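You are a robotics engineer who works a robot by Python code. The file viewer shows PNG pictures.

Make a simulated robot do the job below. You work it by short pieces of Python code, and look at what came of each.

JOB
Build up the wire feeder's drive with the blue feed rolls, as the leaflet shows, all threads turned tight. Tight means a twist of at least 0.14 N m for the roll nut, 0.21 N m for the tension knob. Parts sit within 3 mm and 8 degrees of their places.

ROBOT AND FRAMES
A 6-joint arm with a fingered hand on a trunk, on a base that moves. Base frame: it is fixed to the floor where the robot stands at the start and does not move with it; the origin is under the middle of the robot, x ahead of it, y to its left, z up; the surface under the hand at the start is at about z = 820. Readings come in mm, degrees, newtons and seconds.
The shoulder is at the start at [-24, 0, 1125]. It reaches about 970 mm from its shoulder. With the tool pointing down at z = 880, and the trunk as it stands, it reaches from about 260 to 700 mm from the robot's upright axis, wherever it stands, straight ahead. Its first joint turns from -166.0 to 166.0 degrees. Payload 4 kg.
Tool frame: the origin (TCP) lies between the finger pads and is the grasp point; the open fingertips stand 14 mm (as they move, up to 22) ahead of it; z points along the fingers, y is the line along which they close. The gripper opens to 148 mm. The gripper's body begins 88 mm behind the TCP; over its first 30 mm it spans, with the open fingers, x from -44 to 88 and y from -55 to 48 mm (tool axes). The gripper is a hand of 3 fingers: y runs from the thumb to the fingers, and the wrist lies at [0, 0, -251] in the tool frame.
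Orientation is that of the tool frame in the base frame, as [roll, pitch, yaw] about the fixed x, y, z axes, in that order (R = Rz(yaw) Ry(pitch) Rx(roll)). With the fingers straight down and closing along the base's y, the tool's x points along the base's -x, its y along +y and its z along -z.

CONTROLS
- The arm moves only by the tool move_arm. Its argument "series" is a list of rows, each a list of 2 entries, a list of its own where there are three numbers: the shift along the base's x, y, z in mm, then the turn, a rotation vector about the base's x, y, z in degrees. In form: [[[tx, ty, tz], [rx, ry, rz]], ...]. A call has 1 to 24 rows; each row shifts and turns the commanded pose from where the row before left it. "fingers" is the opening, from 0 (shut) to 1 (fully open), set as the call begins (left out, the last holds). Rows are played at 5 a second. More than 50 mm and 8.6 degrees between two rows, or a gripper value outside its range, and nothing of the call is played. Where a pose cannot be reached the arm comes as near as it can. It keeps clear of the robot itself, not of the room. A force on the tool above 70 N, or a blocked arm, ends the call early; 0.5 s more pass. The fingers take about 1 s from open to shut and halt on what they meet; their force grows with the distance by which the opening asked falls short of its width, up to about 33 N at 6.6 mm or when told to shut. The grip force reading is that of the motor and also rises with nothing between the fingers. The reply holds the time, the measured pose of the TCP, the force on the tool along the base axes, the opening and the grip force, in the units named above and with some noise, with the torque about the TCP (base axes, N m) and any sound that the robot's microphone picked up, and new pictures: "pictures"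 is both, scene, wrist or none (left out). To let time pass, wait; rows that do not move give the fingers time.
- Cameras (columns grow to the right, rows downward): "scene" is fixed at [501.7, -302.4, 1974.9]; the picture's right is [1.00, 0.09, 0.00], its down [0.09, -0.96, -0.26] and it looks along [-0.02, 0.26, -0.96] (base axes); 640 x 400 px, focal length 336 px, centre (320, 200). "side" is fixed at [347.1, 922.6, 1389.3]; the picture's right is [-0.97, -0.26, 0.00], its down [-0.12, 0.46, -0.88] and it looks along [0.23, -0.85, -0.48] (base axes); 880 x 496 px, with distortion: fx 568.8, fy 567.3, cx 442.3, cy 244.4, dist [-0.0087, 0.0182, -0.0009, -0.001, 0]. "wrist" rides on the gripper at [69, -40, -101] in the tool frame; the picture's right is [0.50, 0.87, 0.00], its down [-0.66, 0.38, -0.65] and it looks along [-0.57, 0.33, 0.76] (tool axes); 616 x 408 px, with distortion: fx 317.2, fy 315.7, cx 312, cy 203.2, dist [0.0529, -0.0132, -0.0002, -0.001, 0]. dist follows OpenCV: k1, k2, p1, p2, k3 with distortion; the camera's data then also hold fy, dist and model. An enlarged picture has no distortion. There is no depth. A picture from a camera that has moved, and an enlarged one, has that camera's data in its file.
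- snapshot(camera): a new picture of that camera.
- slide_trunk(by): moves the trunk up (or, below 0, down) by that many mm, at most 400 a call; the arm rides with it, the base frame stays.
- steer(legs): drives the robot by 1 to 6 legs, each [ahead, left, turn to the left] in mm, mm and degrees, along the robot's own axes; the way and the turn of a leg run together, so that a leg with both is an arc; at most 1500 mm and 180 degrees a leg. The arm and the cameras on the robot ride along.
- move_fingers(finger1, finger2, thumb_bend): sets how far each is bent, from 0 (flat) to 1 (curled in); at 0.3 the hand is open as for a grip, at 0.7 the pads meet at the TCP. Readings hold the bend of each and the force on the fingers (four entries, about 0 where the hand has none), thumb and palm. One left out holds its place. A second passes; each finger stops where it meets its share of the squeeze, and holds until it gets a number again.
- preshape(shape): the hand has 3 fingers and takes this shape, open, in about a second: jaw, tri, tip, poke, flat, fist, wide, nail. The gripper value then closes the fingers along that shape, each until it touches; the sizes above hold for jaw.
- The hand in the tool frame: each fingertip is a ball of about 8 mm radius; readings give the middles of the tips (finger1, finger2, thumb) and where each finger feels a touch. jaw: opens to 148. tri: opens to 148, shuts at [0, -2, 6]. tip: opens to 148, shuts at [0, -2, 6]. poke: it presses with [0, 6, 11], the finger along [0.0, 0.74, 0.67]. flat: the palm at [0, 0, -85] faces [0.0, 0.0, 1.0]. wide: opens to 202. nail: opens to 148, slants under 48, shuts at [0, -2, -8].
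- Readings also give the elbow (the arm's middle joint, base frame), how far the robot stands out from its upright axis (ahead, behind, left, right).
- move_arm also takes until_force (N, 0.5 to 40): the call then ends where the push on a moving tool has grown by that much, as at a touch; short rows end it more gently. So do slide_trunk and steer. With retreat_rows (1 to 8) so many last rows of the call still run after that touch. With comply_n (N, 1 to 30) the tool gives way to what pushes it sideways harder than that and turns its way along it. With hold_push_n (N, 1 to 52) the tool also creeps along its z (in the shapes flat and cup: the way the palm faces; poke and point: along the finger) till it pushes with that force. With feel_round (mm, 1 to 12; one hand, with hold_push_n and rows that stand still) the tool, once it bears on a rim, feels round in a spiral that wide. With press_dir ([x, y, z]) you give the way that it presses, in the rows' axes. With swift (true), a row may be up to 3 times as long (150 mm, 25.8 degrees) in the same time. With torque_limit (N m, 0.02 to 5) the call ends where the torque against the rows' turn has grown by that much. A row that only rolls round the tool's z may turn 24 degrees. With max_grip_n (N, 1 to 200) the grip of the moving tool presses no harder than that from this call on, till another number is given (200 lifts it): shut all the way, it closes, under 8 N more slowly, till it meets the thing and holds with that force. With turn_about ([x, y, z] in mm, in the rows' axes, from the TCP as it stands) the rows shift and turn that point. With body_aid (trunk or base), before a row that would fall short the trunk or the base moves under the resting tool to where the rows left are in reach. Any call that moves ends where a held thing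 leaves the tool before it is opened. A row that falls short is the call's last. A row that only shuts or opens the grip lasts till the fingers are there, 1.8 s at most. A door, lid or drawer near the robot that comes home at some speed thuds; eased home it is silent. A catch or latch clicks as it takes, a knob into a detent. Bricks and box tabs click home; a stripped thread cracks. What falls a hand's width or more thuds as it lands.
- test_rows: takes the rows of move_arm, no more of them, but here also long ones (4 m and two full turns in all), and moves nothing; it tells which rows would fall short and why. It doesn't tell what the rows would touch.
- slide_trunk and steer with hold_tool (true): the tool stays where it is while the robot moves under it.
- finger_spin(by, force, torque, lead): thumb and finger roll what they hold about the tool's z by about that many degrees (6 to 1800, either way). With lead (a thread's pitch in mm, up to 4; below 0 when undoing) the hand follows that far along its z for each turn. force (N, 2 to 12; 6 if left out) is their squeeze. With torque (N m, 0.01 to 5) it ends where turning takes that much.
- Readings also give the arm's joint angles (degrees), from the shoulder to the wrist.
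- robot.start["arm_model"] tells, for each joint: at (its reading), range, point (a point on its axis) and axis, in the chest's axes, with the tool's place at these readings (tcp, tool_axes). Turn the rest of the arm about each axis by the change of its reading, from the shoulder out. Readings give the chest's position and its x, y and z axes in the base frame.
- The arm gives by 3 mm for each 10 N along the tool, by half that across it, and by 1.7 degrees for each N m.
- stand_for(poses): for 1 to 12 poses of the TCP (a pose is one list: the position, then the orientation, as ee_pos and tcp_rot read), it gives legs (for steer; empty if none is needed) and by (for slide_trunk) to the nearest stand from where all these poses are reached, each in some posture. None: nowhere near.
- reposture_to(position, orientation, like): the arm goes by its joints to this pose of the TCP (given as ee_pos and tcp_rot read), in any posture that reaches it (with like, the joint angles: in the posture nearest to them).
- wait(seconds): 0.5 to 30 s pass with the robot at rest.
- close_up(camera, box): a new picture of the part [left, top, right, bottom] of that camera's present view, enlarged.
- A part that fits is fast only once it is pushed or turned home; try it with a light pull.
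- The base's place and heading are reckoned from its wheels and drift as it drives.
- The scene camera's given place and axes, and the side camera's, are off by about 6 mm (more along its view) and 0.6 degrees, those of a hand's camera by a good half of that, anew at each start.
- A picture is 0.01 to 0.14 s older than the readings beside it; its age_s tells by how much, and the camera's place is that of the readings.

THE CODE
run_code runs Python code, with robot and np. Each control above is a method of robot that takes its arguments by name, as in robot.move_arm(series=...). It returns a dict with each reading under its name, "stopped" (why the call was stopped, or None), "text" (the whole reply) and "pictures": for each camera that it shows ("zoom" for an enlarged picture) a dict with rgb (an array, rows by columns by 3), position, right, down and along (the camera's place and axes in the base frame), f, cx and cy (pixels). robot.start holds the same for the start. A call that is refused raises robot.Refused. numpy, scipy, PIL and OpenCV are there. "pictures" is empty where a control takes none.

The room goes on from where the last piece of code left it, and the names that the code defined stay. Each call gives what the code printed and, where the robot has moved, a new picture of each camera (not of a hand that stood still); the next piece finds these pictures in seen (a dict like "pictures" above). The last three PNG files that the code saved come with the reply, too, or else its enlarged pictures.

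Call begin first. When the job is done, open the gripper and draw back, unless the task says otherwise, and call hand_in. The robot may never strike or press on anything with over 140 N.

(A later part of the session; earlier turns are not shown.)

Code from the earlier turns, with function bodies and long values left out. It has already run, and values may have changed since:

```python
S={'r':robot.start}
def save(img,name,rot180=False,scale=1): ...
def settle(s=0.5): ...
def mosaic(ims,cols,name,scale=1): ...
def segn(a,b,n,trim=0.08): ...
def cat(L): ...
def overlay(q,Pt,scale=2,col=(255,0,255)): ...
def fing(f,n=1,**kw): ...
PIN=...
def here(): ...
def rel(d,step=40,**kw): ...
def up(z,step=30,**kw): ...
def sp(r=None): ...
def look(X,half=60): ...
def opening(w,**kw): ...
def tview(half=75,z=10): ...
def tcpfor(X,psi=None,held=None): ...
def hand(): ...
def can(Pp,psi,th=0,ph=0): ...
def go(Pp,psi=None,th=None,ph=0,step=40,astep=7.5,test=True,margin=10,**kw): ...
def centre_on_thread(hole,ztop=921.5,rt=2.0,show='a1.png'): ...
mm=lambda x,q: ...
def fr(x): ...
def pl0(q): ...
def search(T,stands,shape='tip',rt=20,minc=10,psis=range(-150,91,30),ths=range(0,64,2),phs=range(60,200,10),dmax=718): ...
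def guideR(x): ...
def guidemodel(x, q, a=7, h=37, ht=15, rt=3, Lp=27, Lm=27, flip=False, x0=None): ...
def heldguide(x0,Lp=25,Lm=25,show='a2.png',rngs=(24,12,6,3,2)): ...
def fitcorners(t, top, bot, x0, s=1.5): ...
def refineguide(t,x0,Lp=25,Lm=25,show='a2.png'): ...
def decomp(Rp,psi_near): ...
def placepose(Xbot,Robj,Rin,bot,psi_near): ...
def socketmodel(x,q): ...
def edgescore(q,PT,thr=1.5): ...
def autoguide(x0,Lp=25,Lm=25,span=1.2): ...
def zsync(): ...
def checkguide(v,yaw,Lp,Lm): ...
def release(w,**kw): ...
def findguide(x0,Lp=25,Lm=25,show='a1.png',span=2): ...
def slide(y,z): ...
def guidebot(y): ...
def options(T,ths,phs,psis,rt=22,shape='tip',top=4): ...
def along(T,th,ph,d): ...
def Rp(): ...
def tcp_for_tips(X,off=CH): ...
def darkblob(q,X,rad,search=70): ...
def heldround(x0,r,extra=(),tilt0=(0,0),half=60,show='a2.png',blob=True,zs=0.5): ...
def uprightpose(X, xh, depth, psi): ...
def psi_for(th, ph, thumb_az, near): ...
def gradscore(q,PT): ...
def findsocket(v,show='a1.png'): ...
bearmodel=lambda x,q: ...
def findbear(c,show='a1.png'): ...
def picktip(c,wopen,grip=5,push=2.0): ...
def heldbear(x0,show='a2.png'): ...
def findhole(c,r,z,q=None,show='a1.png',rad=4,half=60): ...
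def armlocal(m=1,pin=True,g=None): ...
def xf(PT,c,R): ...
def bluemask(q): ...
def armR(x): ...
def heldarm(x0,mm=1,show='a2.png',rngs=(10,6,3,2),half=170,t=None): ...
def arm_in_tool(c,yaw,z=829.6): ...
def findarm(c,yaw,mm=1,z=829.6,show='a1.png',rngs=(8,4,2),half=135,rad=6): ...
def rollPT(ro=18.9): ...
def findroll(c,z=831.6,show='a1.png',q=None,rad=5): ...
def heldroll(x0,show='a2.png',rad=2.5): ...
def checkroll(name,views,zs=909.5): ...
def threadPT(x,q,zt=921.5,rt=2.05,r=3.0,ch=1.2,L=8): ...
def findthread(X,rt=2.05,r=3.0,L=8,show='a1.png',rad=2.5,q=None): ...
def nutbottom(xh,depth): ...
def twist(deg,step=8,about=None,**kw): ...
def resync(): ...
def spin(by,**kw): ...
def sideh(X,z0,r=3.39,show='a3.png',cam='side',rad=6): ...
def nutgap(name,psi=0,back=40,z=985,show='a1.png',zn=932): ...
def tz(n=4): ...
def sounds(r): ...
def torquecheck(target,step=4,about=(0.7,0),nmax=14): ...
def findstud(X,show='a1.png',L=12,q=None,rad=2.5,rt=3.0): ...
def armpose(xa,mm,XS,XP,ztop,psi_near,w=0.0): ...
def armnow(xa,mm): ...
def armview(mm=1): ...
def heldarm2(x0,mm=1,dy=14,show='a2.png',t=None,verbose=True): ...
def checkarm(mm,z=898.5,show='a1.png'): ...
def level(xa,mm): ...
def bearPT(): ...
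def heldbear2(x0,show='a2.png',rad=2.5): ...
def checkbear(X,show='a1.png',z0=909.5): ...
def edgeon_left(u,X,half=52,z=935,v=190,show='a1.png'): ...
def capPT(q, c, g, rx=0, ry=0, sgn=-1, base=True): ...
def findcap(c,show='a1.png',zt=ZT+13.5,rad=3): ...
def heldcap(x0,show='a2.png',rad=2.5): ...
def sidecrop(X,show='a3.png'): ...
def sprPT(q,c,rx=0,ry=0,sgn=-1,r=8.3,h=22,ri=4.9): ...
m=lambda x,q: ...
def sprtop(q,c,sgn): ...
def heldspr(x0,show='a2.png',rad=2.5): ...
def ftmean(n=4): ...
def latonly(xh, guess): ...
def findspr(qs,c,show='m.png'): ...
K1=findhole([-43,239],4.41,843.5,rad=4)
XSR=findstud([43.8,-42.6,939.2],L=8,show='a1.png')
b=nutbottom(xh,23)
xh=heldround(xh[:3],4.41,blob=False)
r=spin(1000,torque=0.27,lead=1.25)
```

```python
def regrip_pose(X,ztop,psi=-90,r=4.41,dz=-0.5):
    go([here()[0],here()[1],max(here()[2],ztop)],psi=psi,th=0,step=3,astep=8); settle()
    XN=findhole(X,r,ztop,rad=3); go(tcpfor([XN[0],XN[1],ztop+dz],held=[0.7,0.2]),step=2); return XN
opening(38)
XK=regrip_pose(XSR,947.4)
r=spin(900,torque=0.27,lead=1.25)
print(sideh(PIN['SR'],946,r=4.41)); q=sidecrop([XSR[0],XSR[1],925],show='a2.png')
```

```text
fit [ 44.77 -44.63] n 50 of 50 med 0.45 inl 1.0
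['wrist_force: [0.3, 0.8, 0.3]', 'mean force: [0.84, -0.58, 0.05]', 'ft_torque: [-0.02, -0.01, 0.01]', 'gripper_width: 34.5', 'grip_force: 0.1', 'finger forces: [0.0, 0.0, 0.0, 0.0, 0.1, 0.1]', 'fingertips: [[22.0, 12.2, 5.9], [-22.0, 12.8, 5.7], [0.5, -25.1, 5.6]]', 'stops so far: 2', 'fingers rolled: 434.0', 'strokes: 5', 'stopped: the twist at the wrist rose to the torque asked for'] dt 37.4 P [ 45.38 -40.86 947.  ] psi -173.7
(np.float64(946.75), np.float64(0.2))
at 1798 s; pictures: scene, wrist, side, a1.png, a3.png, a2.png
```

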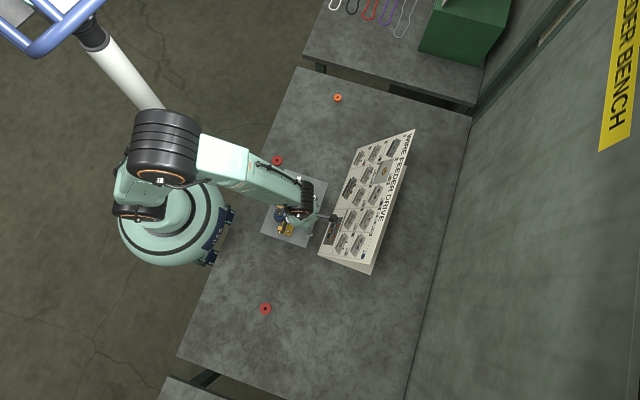

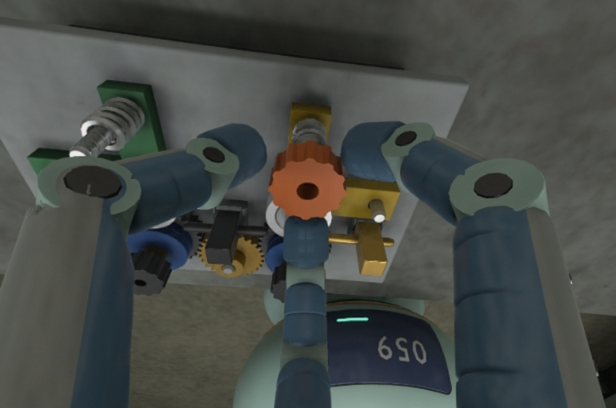

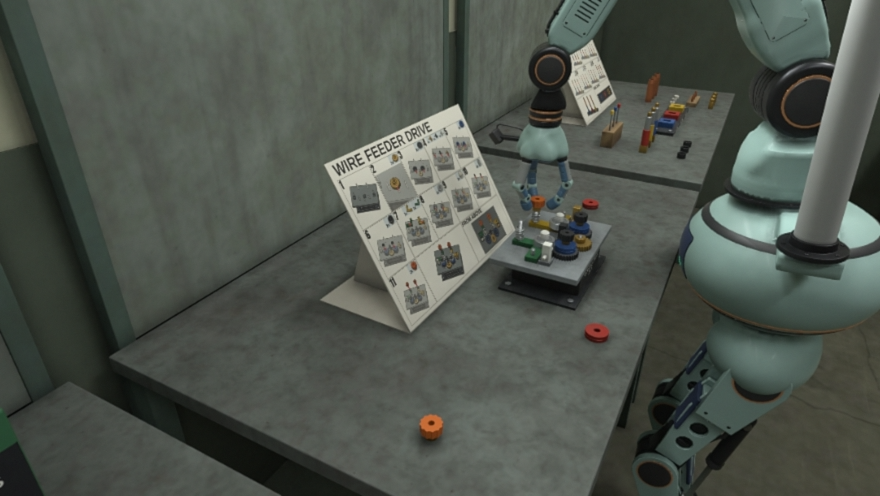

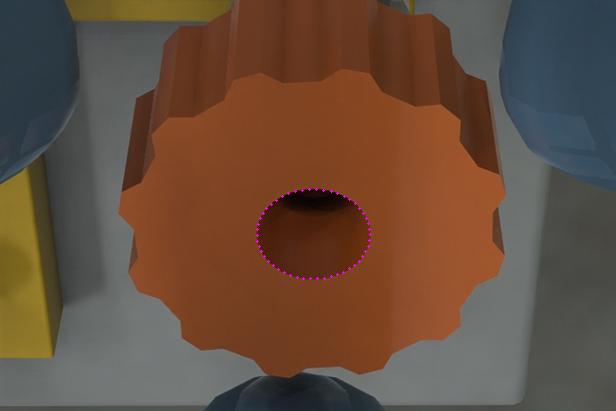

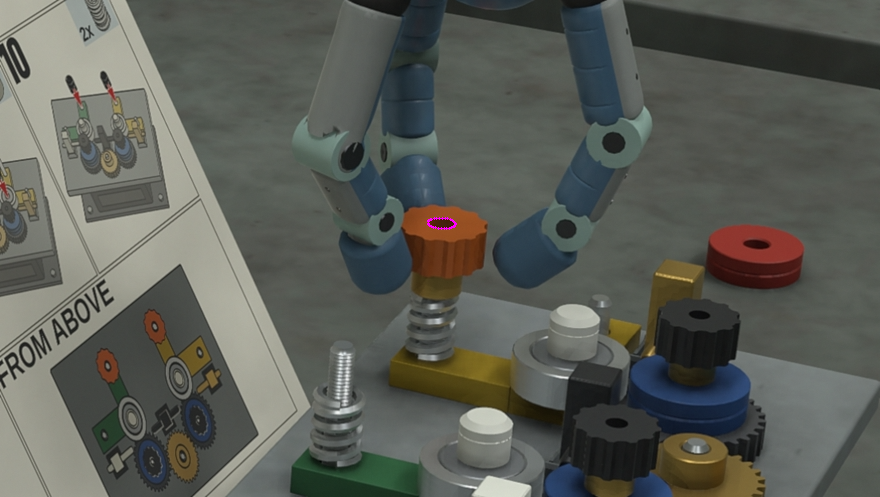

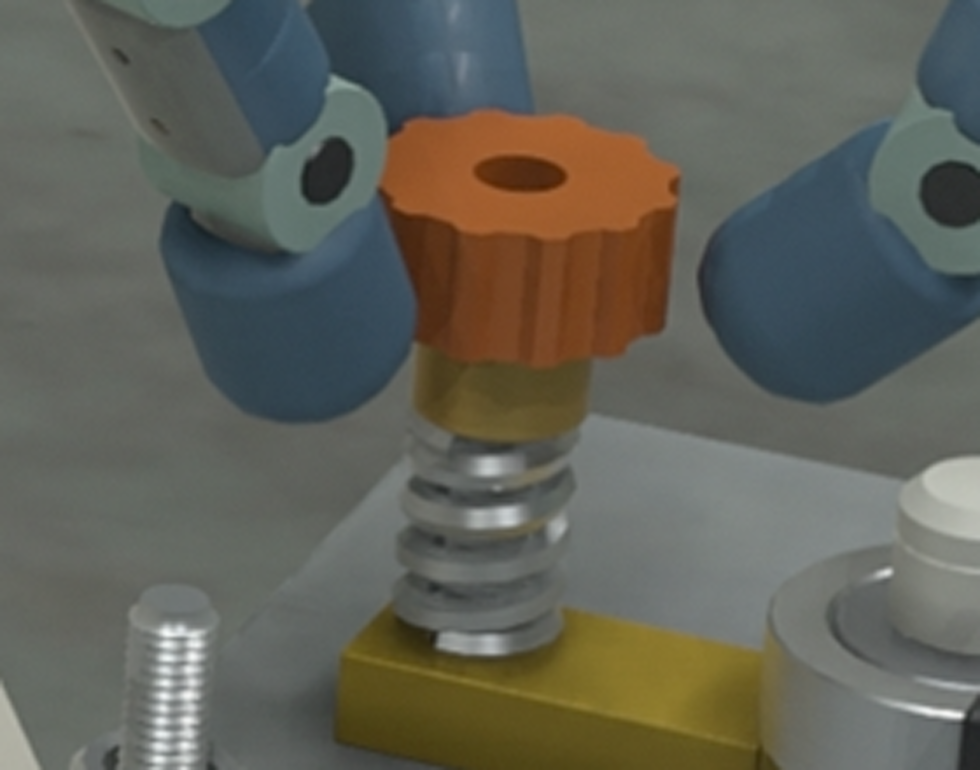

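```python
def flutephase(c,ztop,ro=15.1,show='a1.png'):
    q=look([c[0],c[1],ztop-2],64); a0=S['psi']
    def outline(ph):
        L=[]
        for k in range(-2,3):
            a=ph+30*(k+round((a0-ph)/30)); P_=lambda r,d:np.array([c[0]+r*np.cos(np.radians(a+d)),c[1]+r*np.sin(np.radians(a+d)),ztop])
            L+=[segn(P_(ro,-4),P_(ro,4),4),segn(P_(ro,4),P_(ro*.912,8.7),4),segn(P_(ro,-4),P_(ro*.912,-8.7),4),segn(P_(ro*.912,8.7),P_(ro*.912,21.3),4)]
        return cat(L)
    _,ph=max((np.minimum(gradscore(q,outline(p)),30).sum(),p) for p in np.arange(0,30,.5))
    if show: save(overlay(q,outline(ph)[0],1.3),show)
    return ph
opening(38); go([44.3,-42.6,948],psi=-60,th=0,step=3,astep=8); settle()
XK=findhole([44.3,-42.6],4.41,946.8,rad=3,show=None); ph0=flutephase(XK,946.8); psi=ph0+15+30*round((-60-ph0-15)/30); print(ph0,psi)
go(tcpfor([XK[0],XK[1],946.3],psi=psi,held=[0.7,0.2]),psi=psi,step=2); settle(); t1=tview(64,z=0)
fing(0,n=7,max_grip_n=22); settle(); hand(); print(tz())
torquecheck(0.29,step=2.5,about=(0.7,0.2),nmax=10)
release(38); go(tcpfor([XK[0],XK[1],946.3],psi=psi,held=[0.7,0.2]),psi=psi,th=0,step=2); settle(); t2=tview(64,z=0)
mosaic([t1['rgb'],t2['rgb']],2,'m.png')
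```

```text
fit [ 44.22 -41.96] n 50 of 50 med 0.4 inl 1.0
2.0 -73.0
w 25.2 gf 22.1 ff [19.3, 18.4, 0.0, 0.0, 19.1, 0.0] r [20.6 19.8 18.2] z [4.9 5.4 5. ] touch [[13.4, 7.5, 4.7], [-13.0, 6.5, 5.0], [1.1, -14.4, 5.1]] F [-0.3, 0.5, 0.7]
0.10999999999999999
0 psi -75.5 Tz 0.14 [] None [20.2, 18.3, 0.0, 0.0, 19.5, 0.0]
1 psi -78.0 Tz 0.203 [] None [22.3, 16.9, 0.0, 0.1, 19.9, 0.0]
2 psi -80.5 Tz 0.243 [] None [21.8, 18.1, 0.1, 0.0, 19.5, 0.1]
3 psi -83.0 Tz 0.273 [] None [23.0, 18.8, 0.0, 0.1, 17.8, 0.1]
4 psi -85.5 Tz 0.113 [] None [19.7, 16.4, 0.0, 0.1, 21.6, 0.1]
5 psi -88.0 Tz 0.04 [] None [20.4, 15.4, 0.1, 0.0, 21.8, 0.0]
6 psi -90.5 Tz 0.07 [] None [20.9, 13.6, 0.0, 0.0, 21.8, 0.0]
7 psi -93.0 Tz 0.09 [] None [20.6, 12.7, 0.0, 0.0, 22.8, 0.0]
8 psi -95.5 Tz 0.107 [] None [20.3, 13.4, 0.0, 0.0, 23.0, 0.1]
9 psi -98.0 Tz 0.183 [] None [19.1, 13.0, 0.1, 0.0, 23.6, 0.0]
t 1830.7 P [ 43.4 -43.3 946.8] cmd [ 43.4 -43.3 946.8] F [-0.2  1.1 -0.1] T [-0.02  0.03 -0.03] w 38.7 gf 0.1 stop None []
at 1832 s; pictures: scene, wrist, side, a1.png, m.png
```

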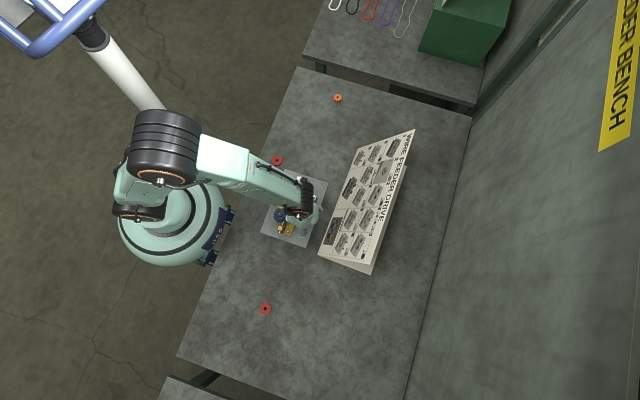

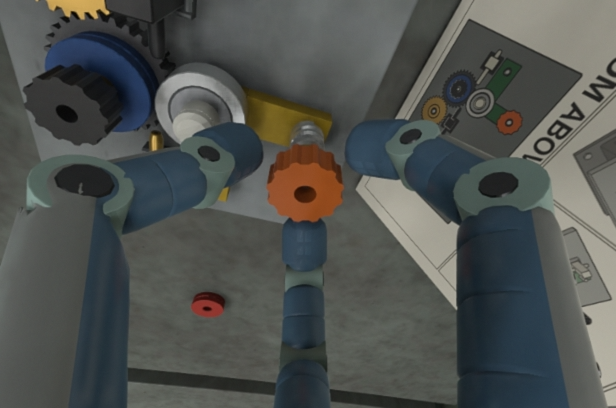

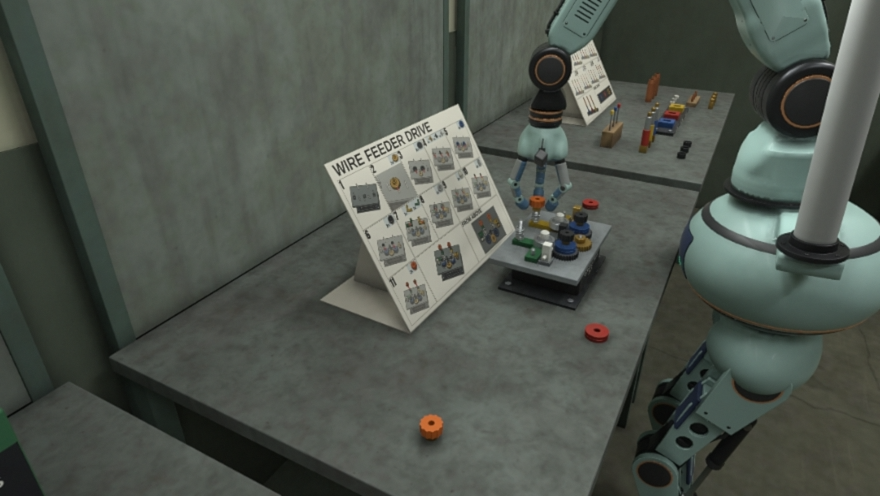

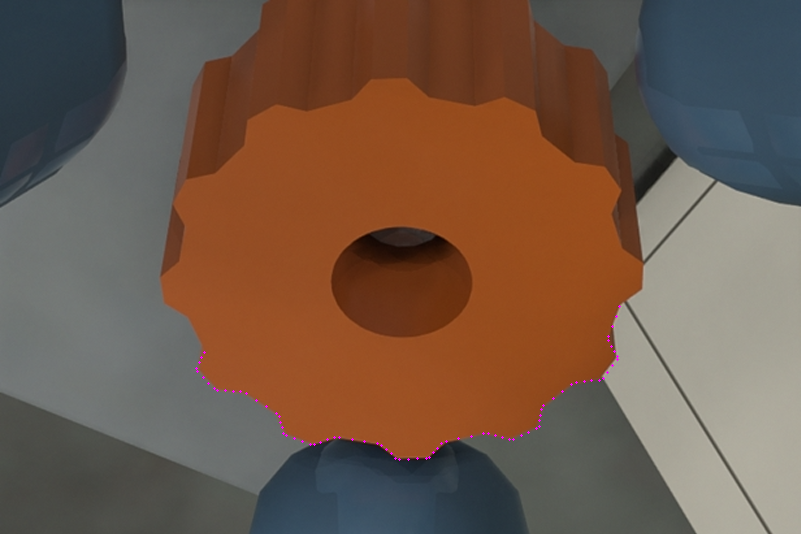

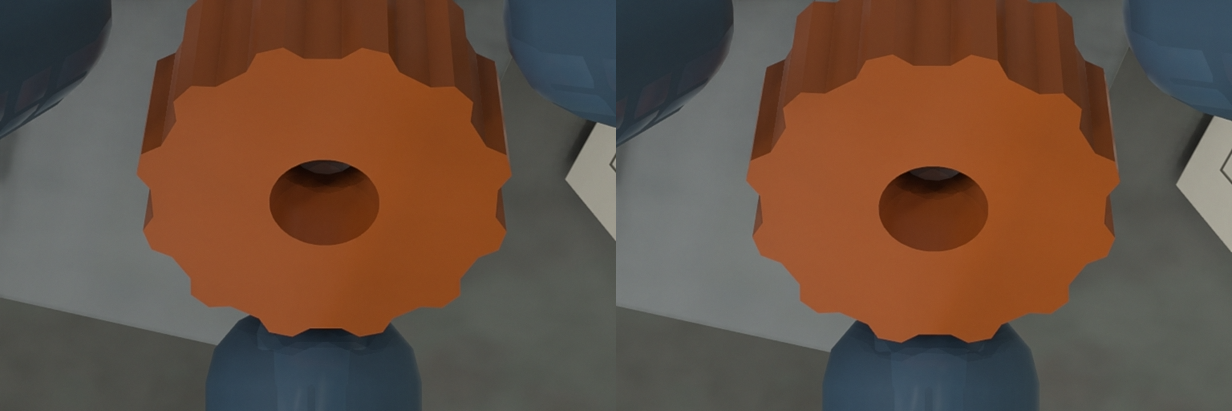

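```python
up(1010,step=12); opening(42,max_grip_n=8)
go([0,250,1010],psi=15,step=45,astep=8); go([-15,455,920],step=45)
print(can([-10,470.6,875],15),can([-9,471,843],15))
go([-10,470,875],step=15); settle()
K2=findhole([-10,470.6],4.41,843.5,rad=4,show='a2.png'); ph0=flutephase(K2,843.5); psi=ph0+15+30*round((15-ph0-15)/30); print(ph0,psi)
```

```text
every row is in reach every row is in reach
fit [ -9.3 471.7] n 50 of 50 med 0.44 inl 1.0
5.0 20.0
at 1841 s; pictures: scene, wrist, side, a2.png, a1.png
```

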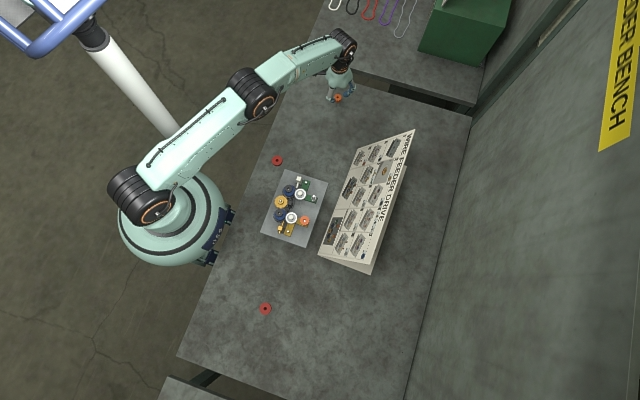

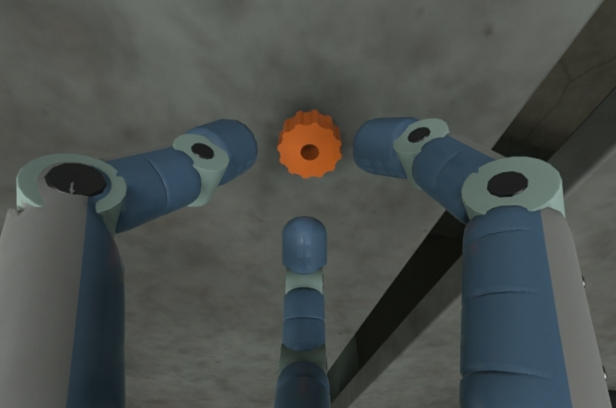

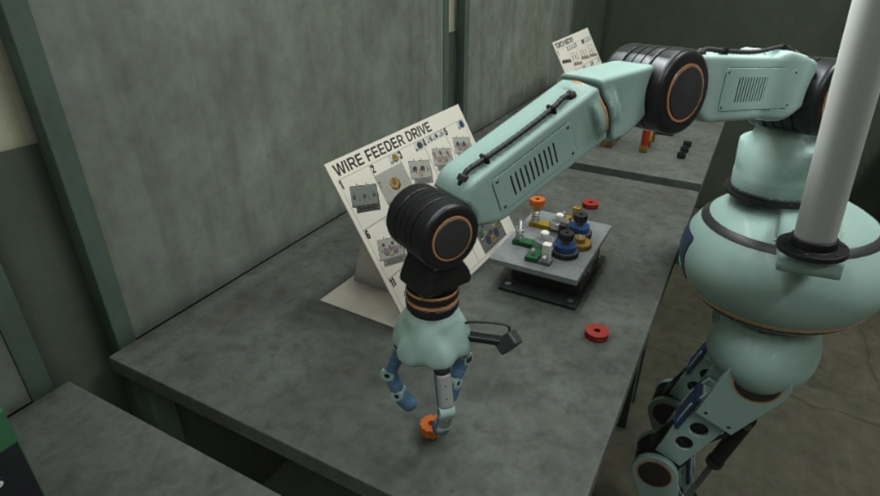

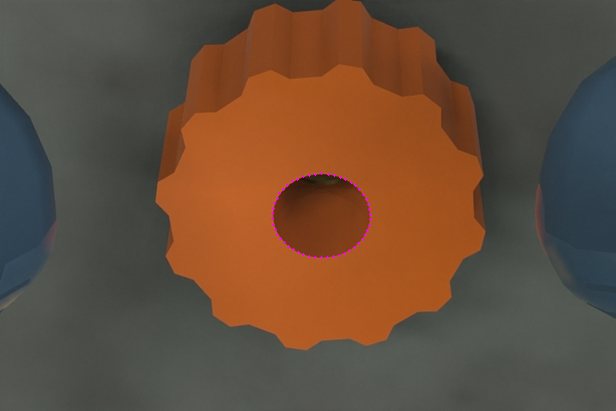

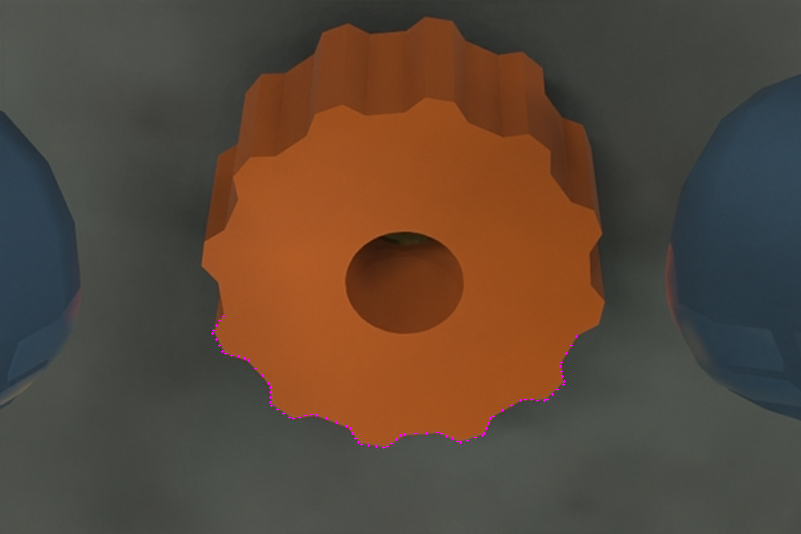

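```python
go(tcpfor([K2[0],K2[1],860],psi=20,held=[0.6,0.3]),psi=20,step=10); 
r=rel([0,0,843.0-here()[2]],step=2,until_force=3); settle(); sp()
fing(0,n=4,max_grip_n=8); hand()
rel([0,0,10],step=2); settle(1); hand(); sp()
xh=heldround([0.6,0.3,-0.5],4.41,blob=False); assert np.hypot(*xh[3:5])<2
rel([-5,-20,50],step=18); go([10,250,1005],step=40)
go(tcpfor([44.2,43.4,1005],psi=15,held=xh),psi=15,step=45); up(982,step=9); settle()
XSL=findstud([44.2,43.4,939.2],L=8,show='a1.png')
xh=heldround(xh[:3],4.41,blob=False); b=nutbottom(xh,23); print(b)
go(tcpfor([XSL[0],XSL[1],939.2+5+b[2]],held=b),step=8,test=False); settle(); sp()
q=sidecrop([XSL[0],XSL[1],948])
```

```text
t 1844.0 P [ -8.9 473.4 842.5] cmd [ -8.5 471.9 842.8] F [ 0.3 -0.7 -0.3] T [-0.02 -0.01  0.03] w 43.2 gf 0.0 stop None []
w 27.8 gf 7.7 ff [6.3, 6.2, 0.0, 0.0, 6.4, 0.0] r [19.  20.4 20.1] z [4.4 4.9 5.7] touch [[11.8, 8.4, 5.1], [-13.6, 7.3, 5.5], [0.4, -14.3, 5.1]] F [-1.1, 0.2, 0.5]
w 27.4 gf 7.9 ff [6.4, 6.0, 0.0, 0.0, 6.9, 0.0] r [21.1 20.4 20.1] z [4.5 4.9 5.7] touch [[12.2, 7.2, 5.2], [-12.7, 6.9, 4.8], [0.9, -15.5, 5.2]] F [0.6, -0.8, 0.4]
t 1848.0 P [ -8.3 470.5 851.8] cmd [ -8.5 471.6 852.6] F [ 0.8 -0.6  0.4] T [-0.02  0.01 -0.02] w 27.4 gf 7.9 stop None []
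fit [-0.19  0.17 -0.65 -0.75  0.19] n 65 of 60 med 0.05 inl 1.0
fit [43.27 43.15] n 45 of 66 med 0.46 inl 0.71
fit [-0.16  0.01 -0.83 -1.15 -0.94] n 65 of 60 med 0.05 inl 1.0
[-0.54  0.47 22.17]
t 1855.4 P [ 43.3  44.1 967.4] cmd [ 42.8  43.1 966.6] F [-0.2  1.1 -0.4] T [-0.02  0.03 -0.02] w 27.5 gf 8.4 stop None []
at 1855 s; pictures: scene, wrist, side, a1.png, a2.png, a3.png
```

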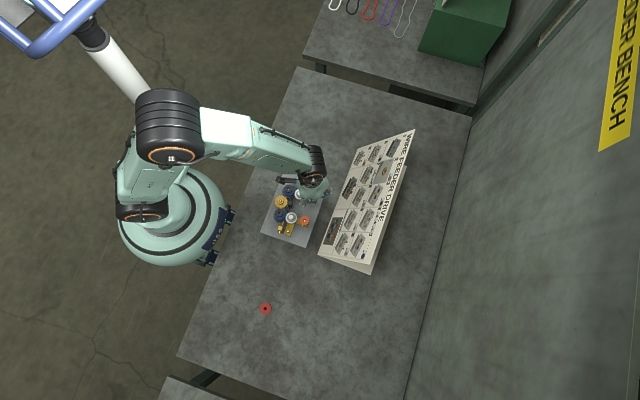

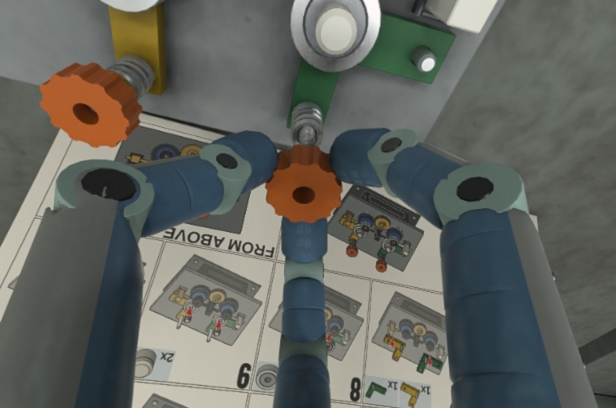

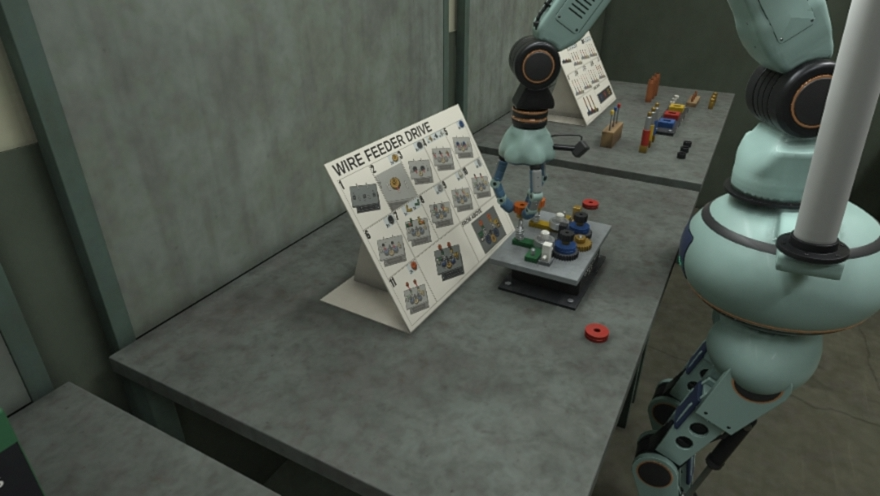

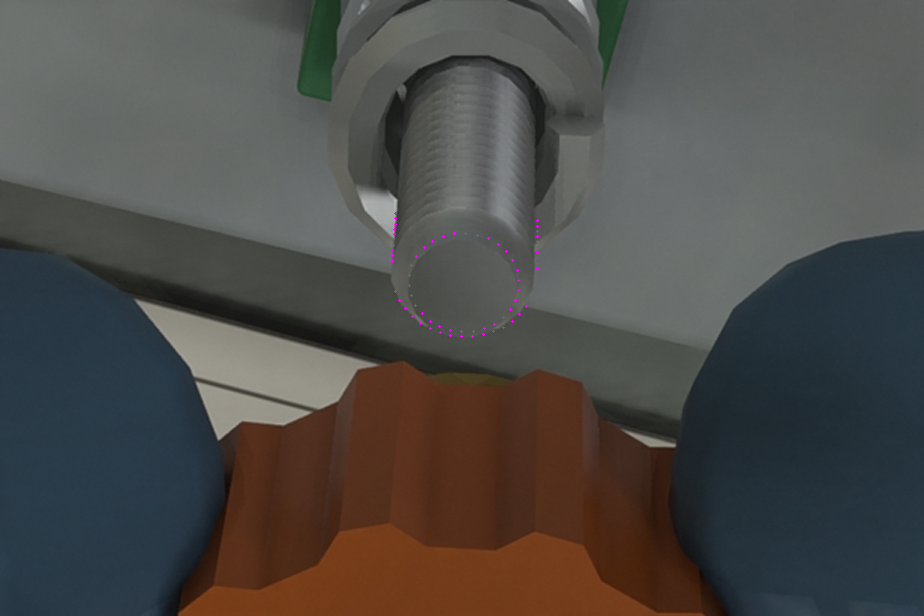

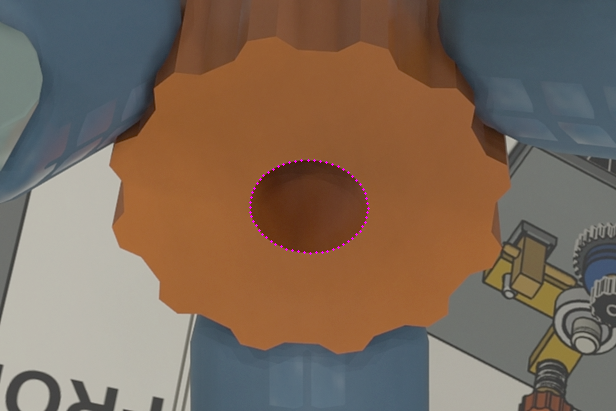

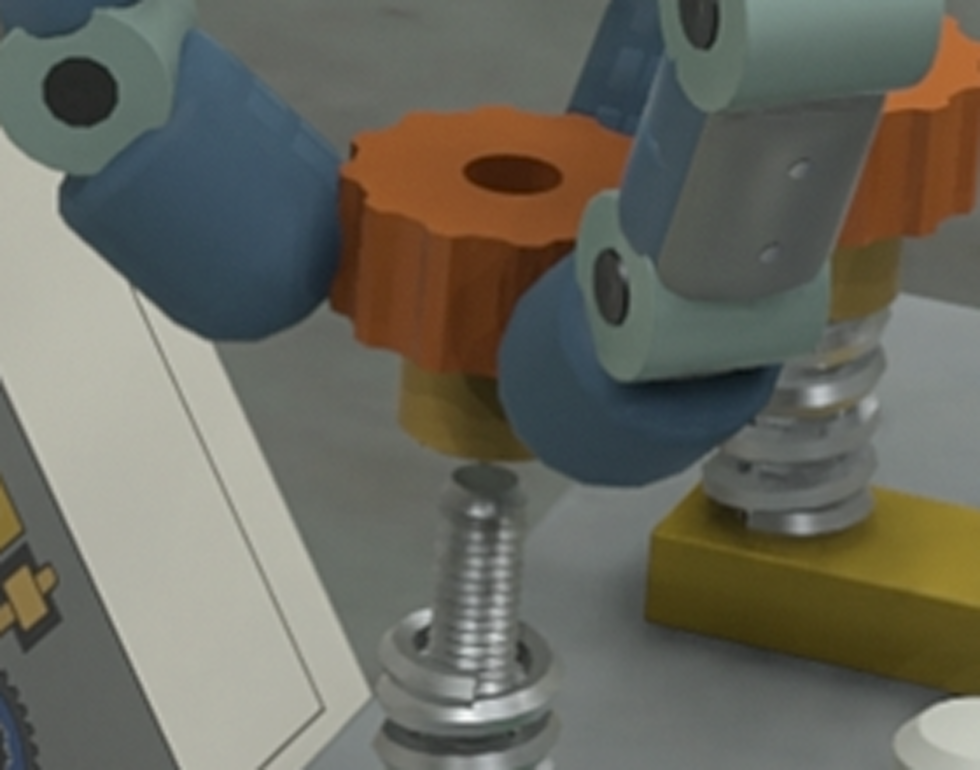

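```python
rel([0.25,0.05,0])
r=rel([0,0,-20],step=0.85,until_force=3); sp(); settle(); sp(); hand(); zsync()
xh=heldround(xh[:3],4.41,blob=False); q=sidecrop([XSL[0],XSL[1],938],show='a1.png')
assert here()[2]<952.5 and np.hypot(*xh[3:5])<2
r=twist(90,about=xh,hold_push_n=3,torque_limit=0.12); sp()
assert not r['stopped']
print(sideh(PIN['SL'],950.5,r=4.41,show=None))
r=spin(900,torque=0.27,lead=1.25)
print(sideh(PIN['SL'],948,r=4.41))
```

```text
STOPPED stopped in row 21: the force on the tool changed by as much as was asked; the commanded pose now lies on the row's line, as far along as the tool got []
t 1860.3 P [ 44.8  43.7 952.2] cmd [ 43.1  43.2 952.2] F [ 0.2 -0.3 -1.4] T [-0.04 -0.01  0.02] w 27.0 gf 8.0 stop stopped in row 21: the force on the tool changed by as much as was asked; the commanded pose now lies on the row's line, as far along as the tool got []
t 1860.8 P [ 45.   43.8 952.6] cmd [ 43.1  43.2 952.2] F [-0.1  0.4 -4.4] T [ 0.03 -0.   -0.03] w 26.9 gf 8.1 stop None []
w 26.9 gf 8.1 ff [5.2, 5.1, 0.0, 0.1, 6.2, 0.1] r [19.7 20.4 20.1] z [6.1 4.9 5.7] touch [[11.8, 7.2, 5.6], [-14.2, 7.1, 4.8], [0.5, -14.1, 5.0]] F [0.0, 0.4, -4.4]
fit [-0.23  0.31 -0.12 -0.1   0.16] n 65 of 60 med 0.05 inl 0.98
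Traceback (most recent call last):
  File "code199", line 4, in <module>
    assert here()[2]<952.5 and np.hypot(*xh[3:5])<2
           ^^^^^^^^^^^^^^^^^^^^^^^^^^^^^^^^^^^^^^^^
AssertionError
at 1861 s; pictures: scene, wrist, side, a2.png, a1.png
```

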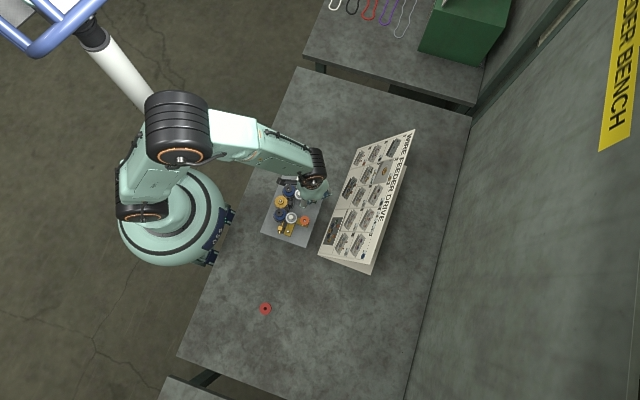

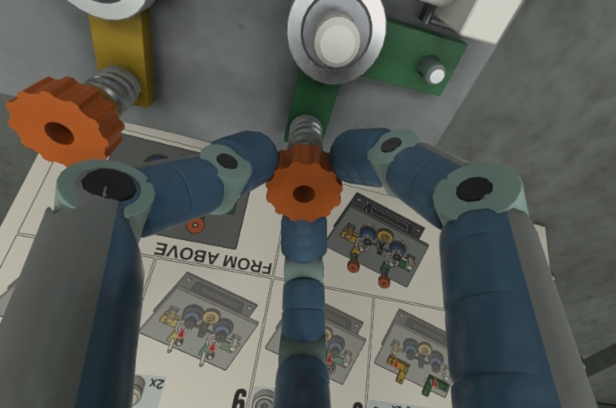

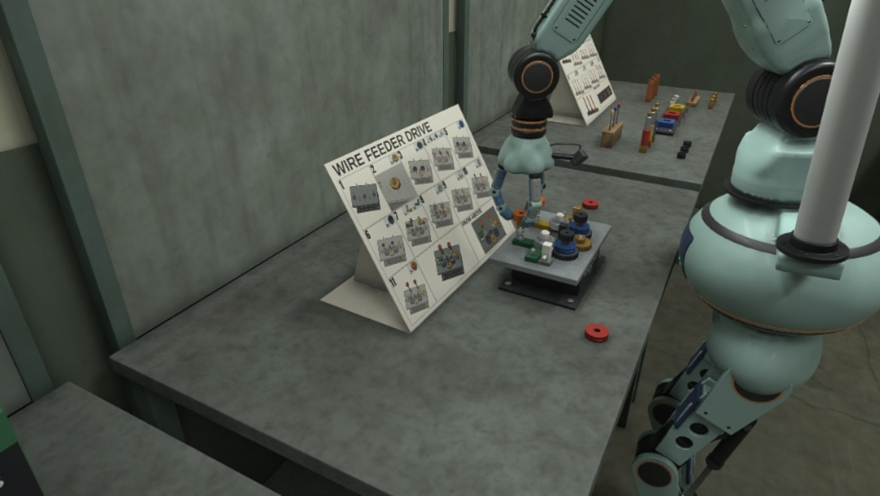

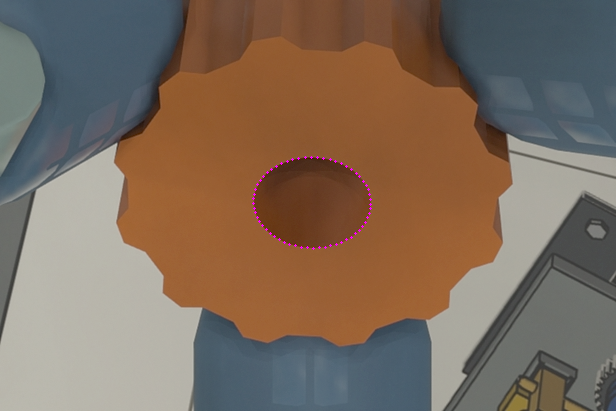

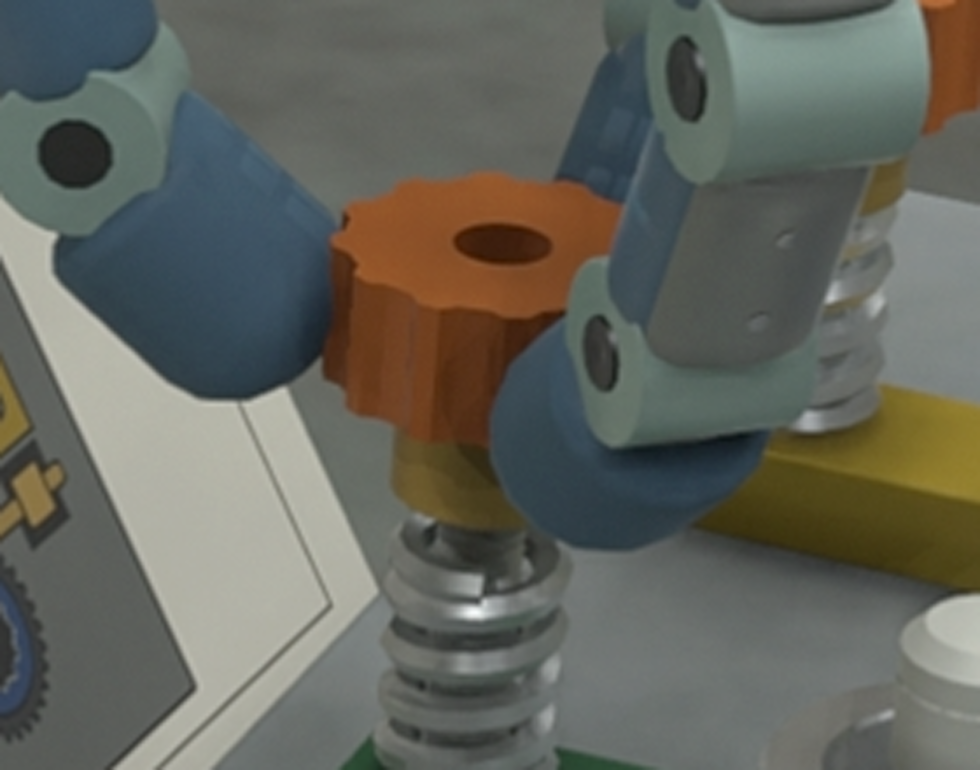

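```python
r=twist(90,about=xh,hold_push_n=3,torque_limit=0.12); sp()
assert not r['stopped']
print(sideh(PIN['SL'],950.5,r=4.41,show=None))
r=spin(900,torque=0.27,lead=1.25)
print(sideh(PIN['SL'],948,r=4.41))
```

```text
t 1863.6 P [ 43.1  44.6 951.1] cmd [ 43.1  44.6 951.1] F [1.7 1.3 1.9] T [ 0.03 -0.    0.04] w 27.3 gf 8.6 stop None []
(np.float64(951.85), np.float64(-0.0))
['wrist_force: [0.4, 0.8, -0.8]', 'mean force: [-0.03, -0.03, -0.01]', 'ft_torque: [-0.03, -0.02, -0.02]', 'gripper_width: 38.4', 'grip_force: 0.0', 'finger forces: [0.1, 0.0, 0.0, 0.0, 0.0, 0.0]', 'fingertips: [[23.4, 13.1, 6.1], [-23.0, 13.2, 5.6], [0.7, -26.5, 4.3]]', 'stops so far: 2', 'fingers rolled: 900.0', 'strokes: 7'] dt 58.7 P [ 43.32  42.21 950.9 ] psi -75.3
(np.float64(948.75), np.float64(-0.0))
at 1922 s; pictures: scene, wrist, side, a3.png
```

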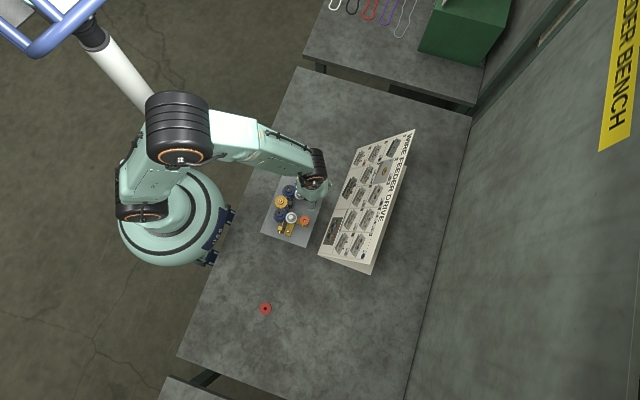

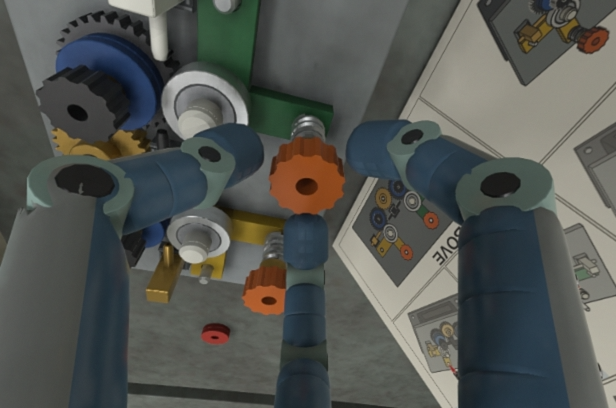

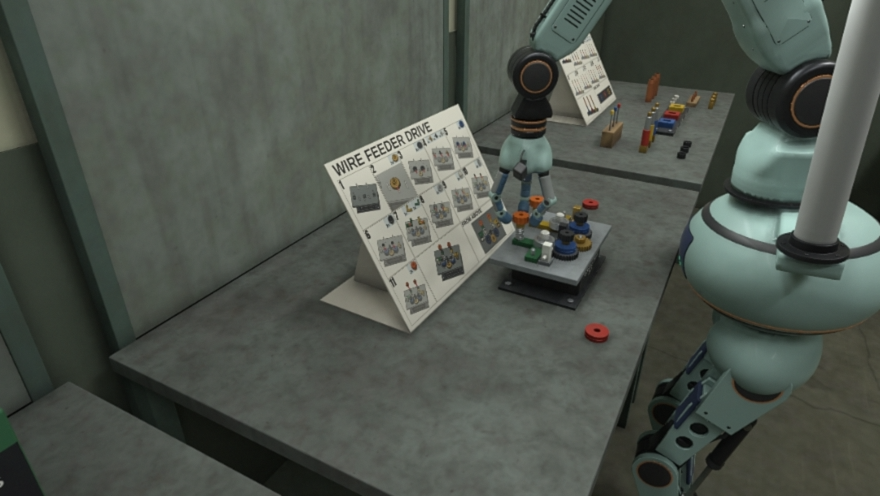

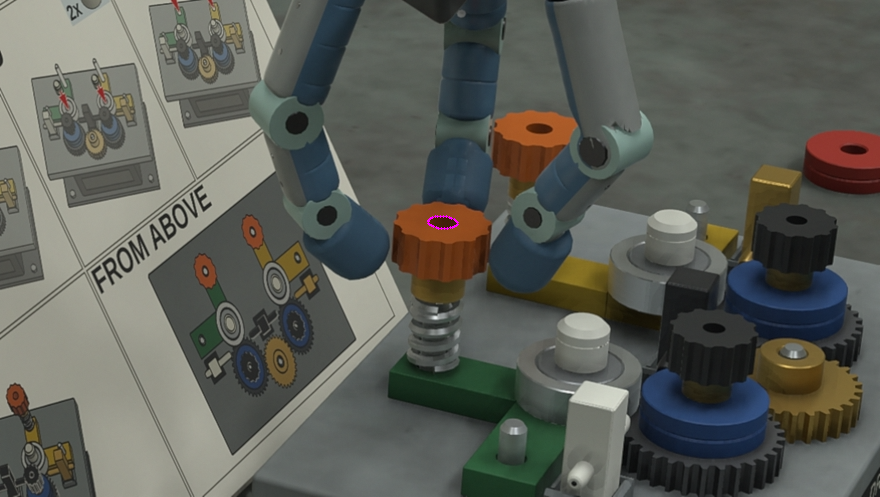

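```python
XK=regrip_pose([43.8,43.4],948.7,psi=-75,dz=-1.0)
r=spin(900,torque=0.28,lead=1.25)
print(sideh(PIN['SL'],946,r=4.41)); q=sidecrop([XSL[0],XSL[1],925],show='a2.png')
```

```text
fit [44.02 44.54] n 50 of 50 med 0.63 inl 0.72
['wrist_force: [0.1, -0.3, -1.1]', 'mean force: [-0.24, -0.27, 0.23]', 'ft_torque: [-0.01, 0.01, 0.01]', 'gripper_width: 33.2', 'grip_force: 0.1', 'finger forces: [0.1, 0.1, 0.0, 0.0, 0.0, 0.1]', 'fingertips: [[21.5, 11.8, 5.8], [-20.7, 13.0, 6.1], [0.2, -25.2, 5.7]]', 'stops so far: 2', 'fingers rolled: 594.0', 'strokes: 7', 'stopped: the twist at the wrist rose to the torque asked for'] dt 54.6 P [ 42.84  40.35 951.2 ] psi -72.5
(np.float64(947.05), np.float64(-0.0))
at 1979 s; pictures: scene, wrist, side, a1.png, a3.png, a2.png
```

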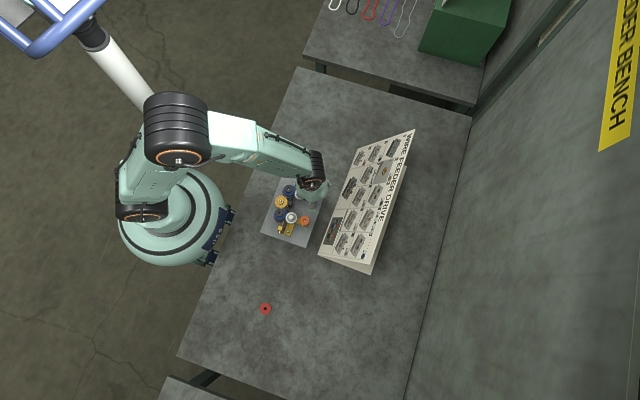

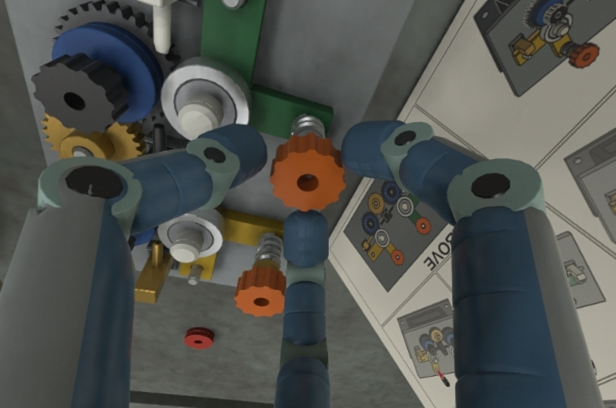

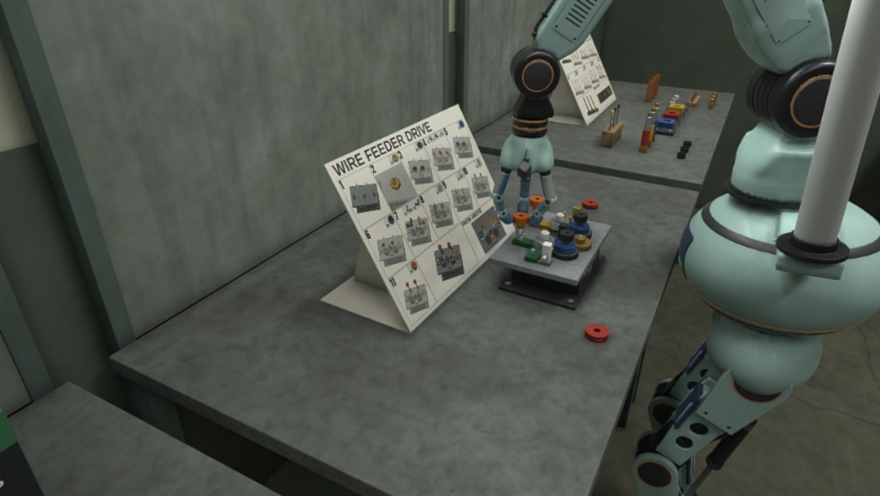

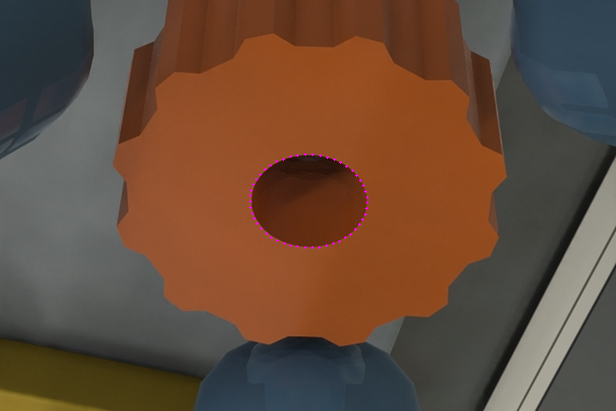

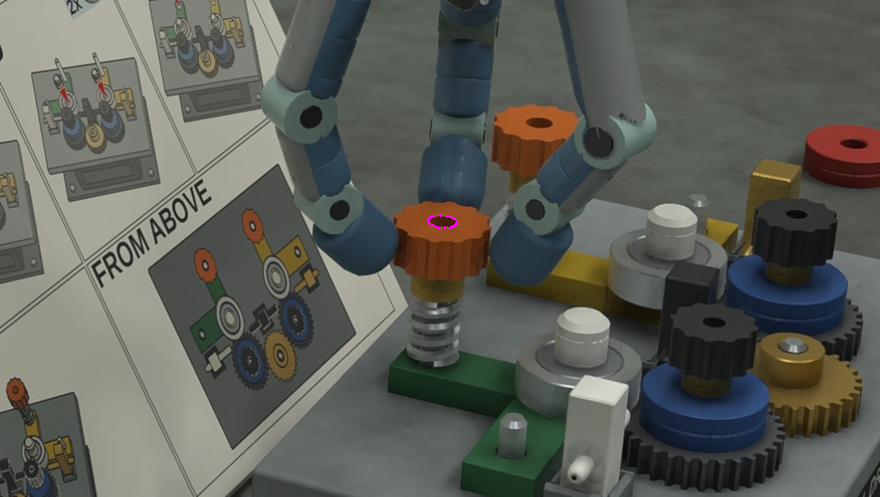

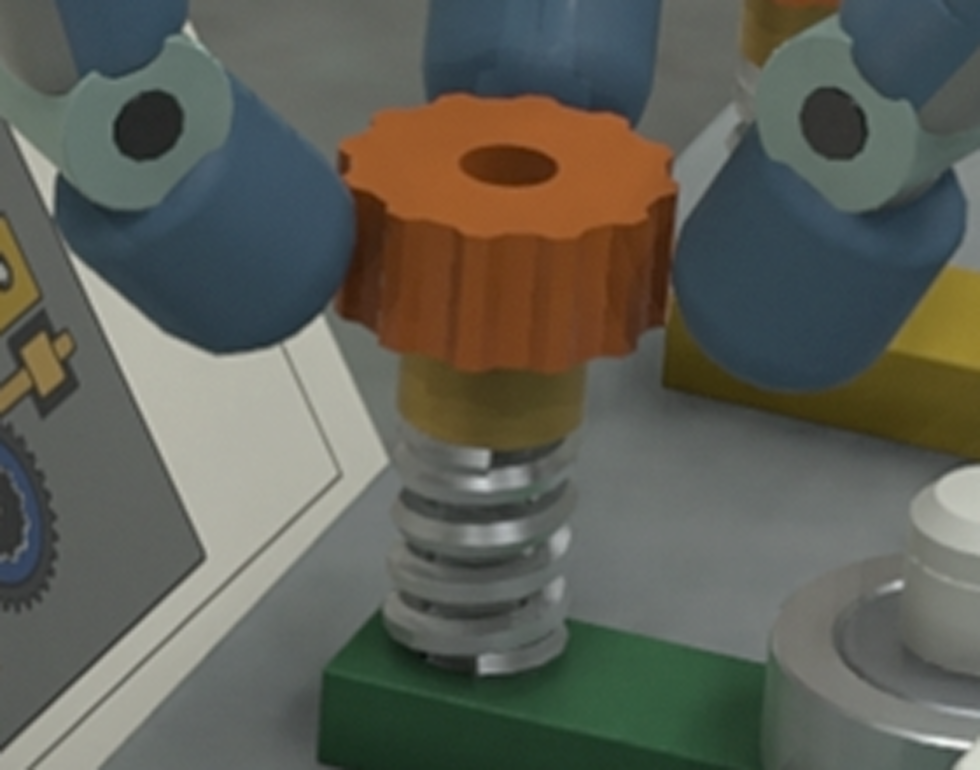

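```python
opening(38); go([44,43.6,949],psi=-60,th=0,step=3,astep=8); settle()
XK=findhole([44,43.6],4.41,947.0,rad=3,show=None); ph0=flutephase(XK,947.0); psi=ph0+15+30*round((-60-ph0-15)/30); print(ph0,psi)
go(tcpfor([XK[0],XK[1],946.3],psi=psi,held=[0.7,0.2]),psi=psi,step=2); settle(); t1=tview(64,z=0); print('zero',tz())
fing(0,n=7,max_grip_n=26); settle(); hand(); print(tz())
torquecheck(0.28,step=2.5,about=(0.7,0.2),nmax=8)
release(38); go(tcpfor([XK[0],XK[1],946.3],psi=psi,held=[0.7,0.2]),psi=psi,th=0,step=2); settle(); t2=tview(64,z=0); print('zero',tz())
print(flutephase(findhole(XK,4.41,947.0,rad=3,show=None),947.0))
mosaic([t1['rgb'],t2['rgb']],2,'m.png')
```

```text
fit [44.48 43.6 ] n 50 of 50 med 0.18 inl 1.0
11.0 -64.0
zero 0.0
w 25.0 gf 25.5 ff [23.5, 22.0, 0.0, 0.1, 25.8, 0.0] r [19.1 20.5 17.9] z [6.  5.5 4.4] touch [[12.9, 8.0, 5.7], [-13.7, 8.1, 4.7], [1.2, -13.2, 4.7]] F [-2.8, 0.6, -0.5]
0.10999999999999999
0 psi -66.5 Tz 0.19 [] None [24.3, 22.9, 0.1, 0.0, 27.5, 0.0]
1 psi -69.0 Tz 0.263 [] None [23.5, 23.7, 0.0, 0.1, 27.2, 0.1]
2 psi -71.5 Tz 0.153 [] None [24.4, 24.0, 0.0, 0.0, 21.1, 0.0]
3 psi -74.0 Tz 0.133 [] None [26.3, 24.4, 0.0, 0.1, 20.1, 0.1]
4 psi -76.5 Tz 0.147 [] None [27.6, 24.9, 0.0, 0.1, 18.2, 0.0]
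5 psi -79.0 Tz 0.193 [] None [28.7, 25.5, 0.0, 0.0, 17.3, 0.0]
6 psi -81.5 Tz 0.143 [] None [0.0, 21.1, 0.0, 0.0, 16.8, 0.0]
7 psi -84.0 Tz 0.077 [] None [0.0, 19.3, 0.0, 0.1, 20.2, 0.0]
t 2004.2 P [ 34.1  36.  955.3] cmd [ 34.1  36.  955.3] F [-10.4  -9.7  28.7] T [ 0.21 -0.17  0.02] w 39.2 gf 0.1 stop None []
WARN off by [ 4.33  2.54 -3.65]
zero -0.015
fit [42.54 39.49] n 25 of 50 med 0.34 inl 0.84
8.0
at 2009 s; pictures: scene, wrist, side, a1.png, m.png
```

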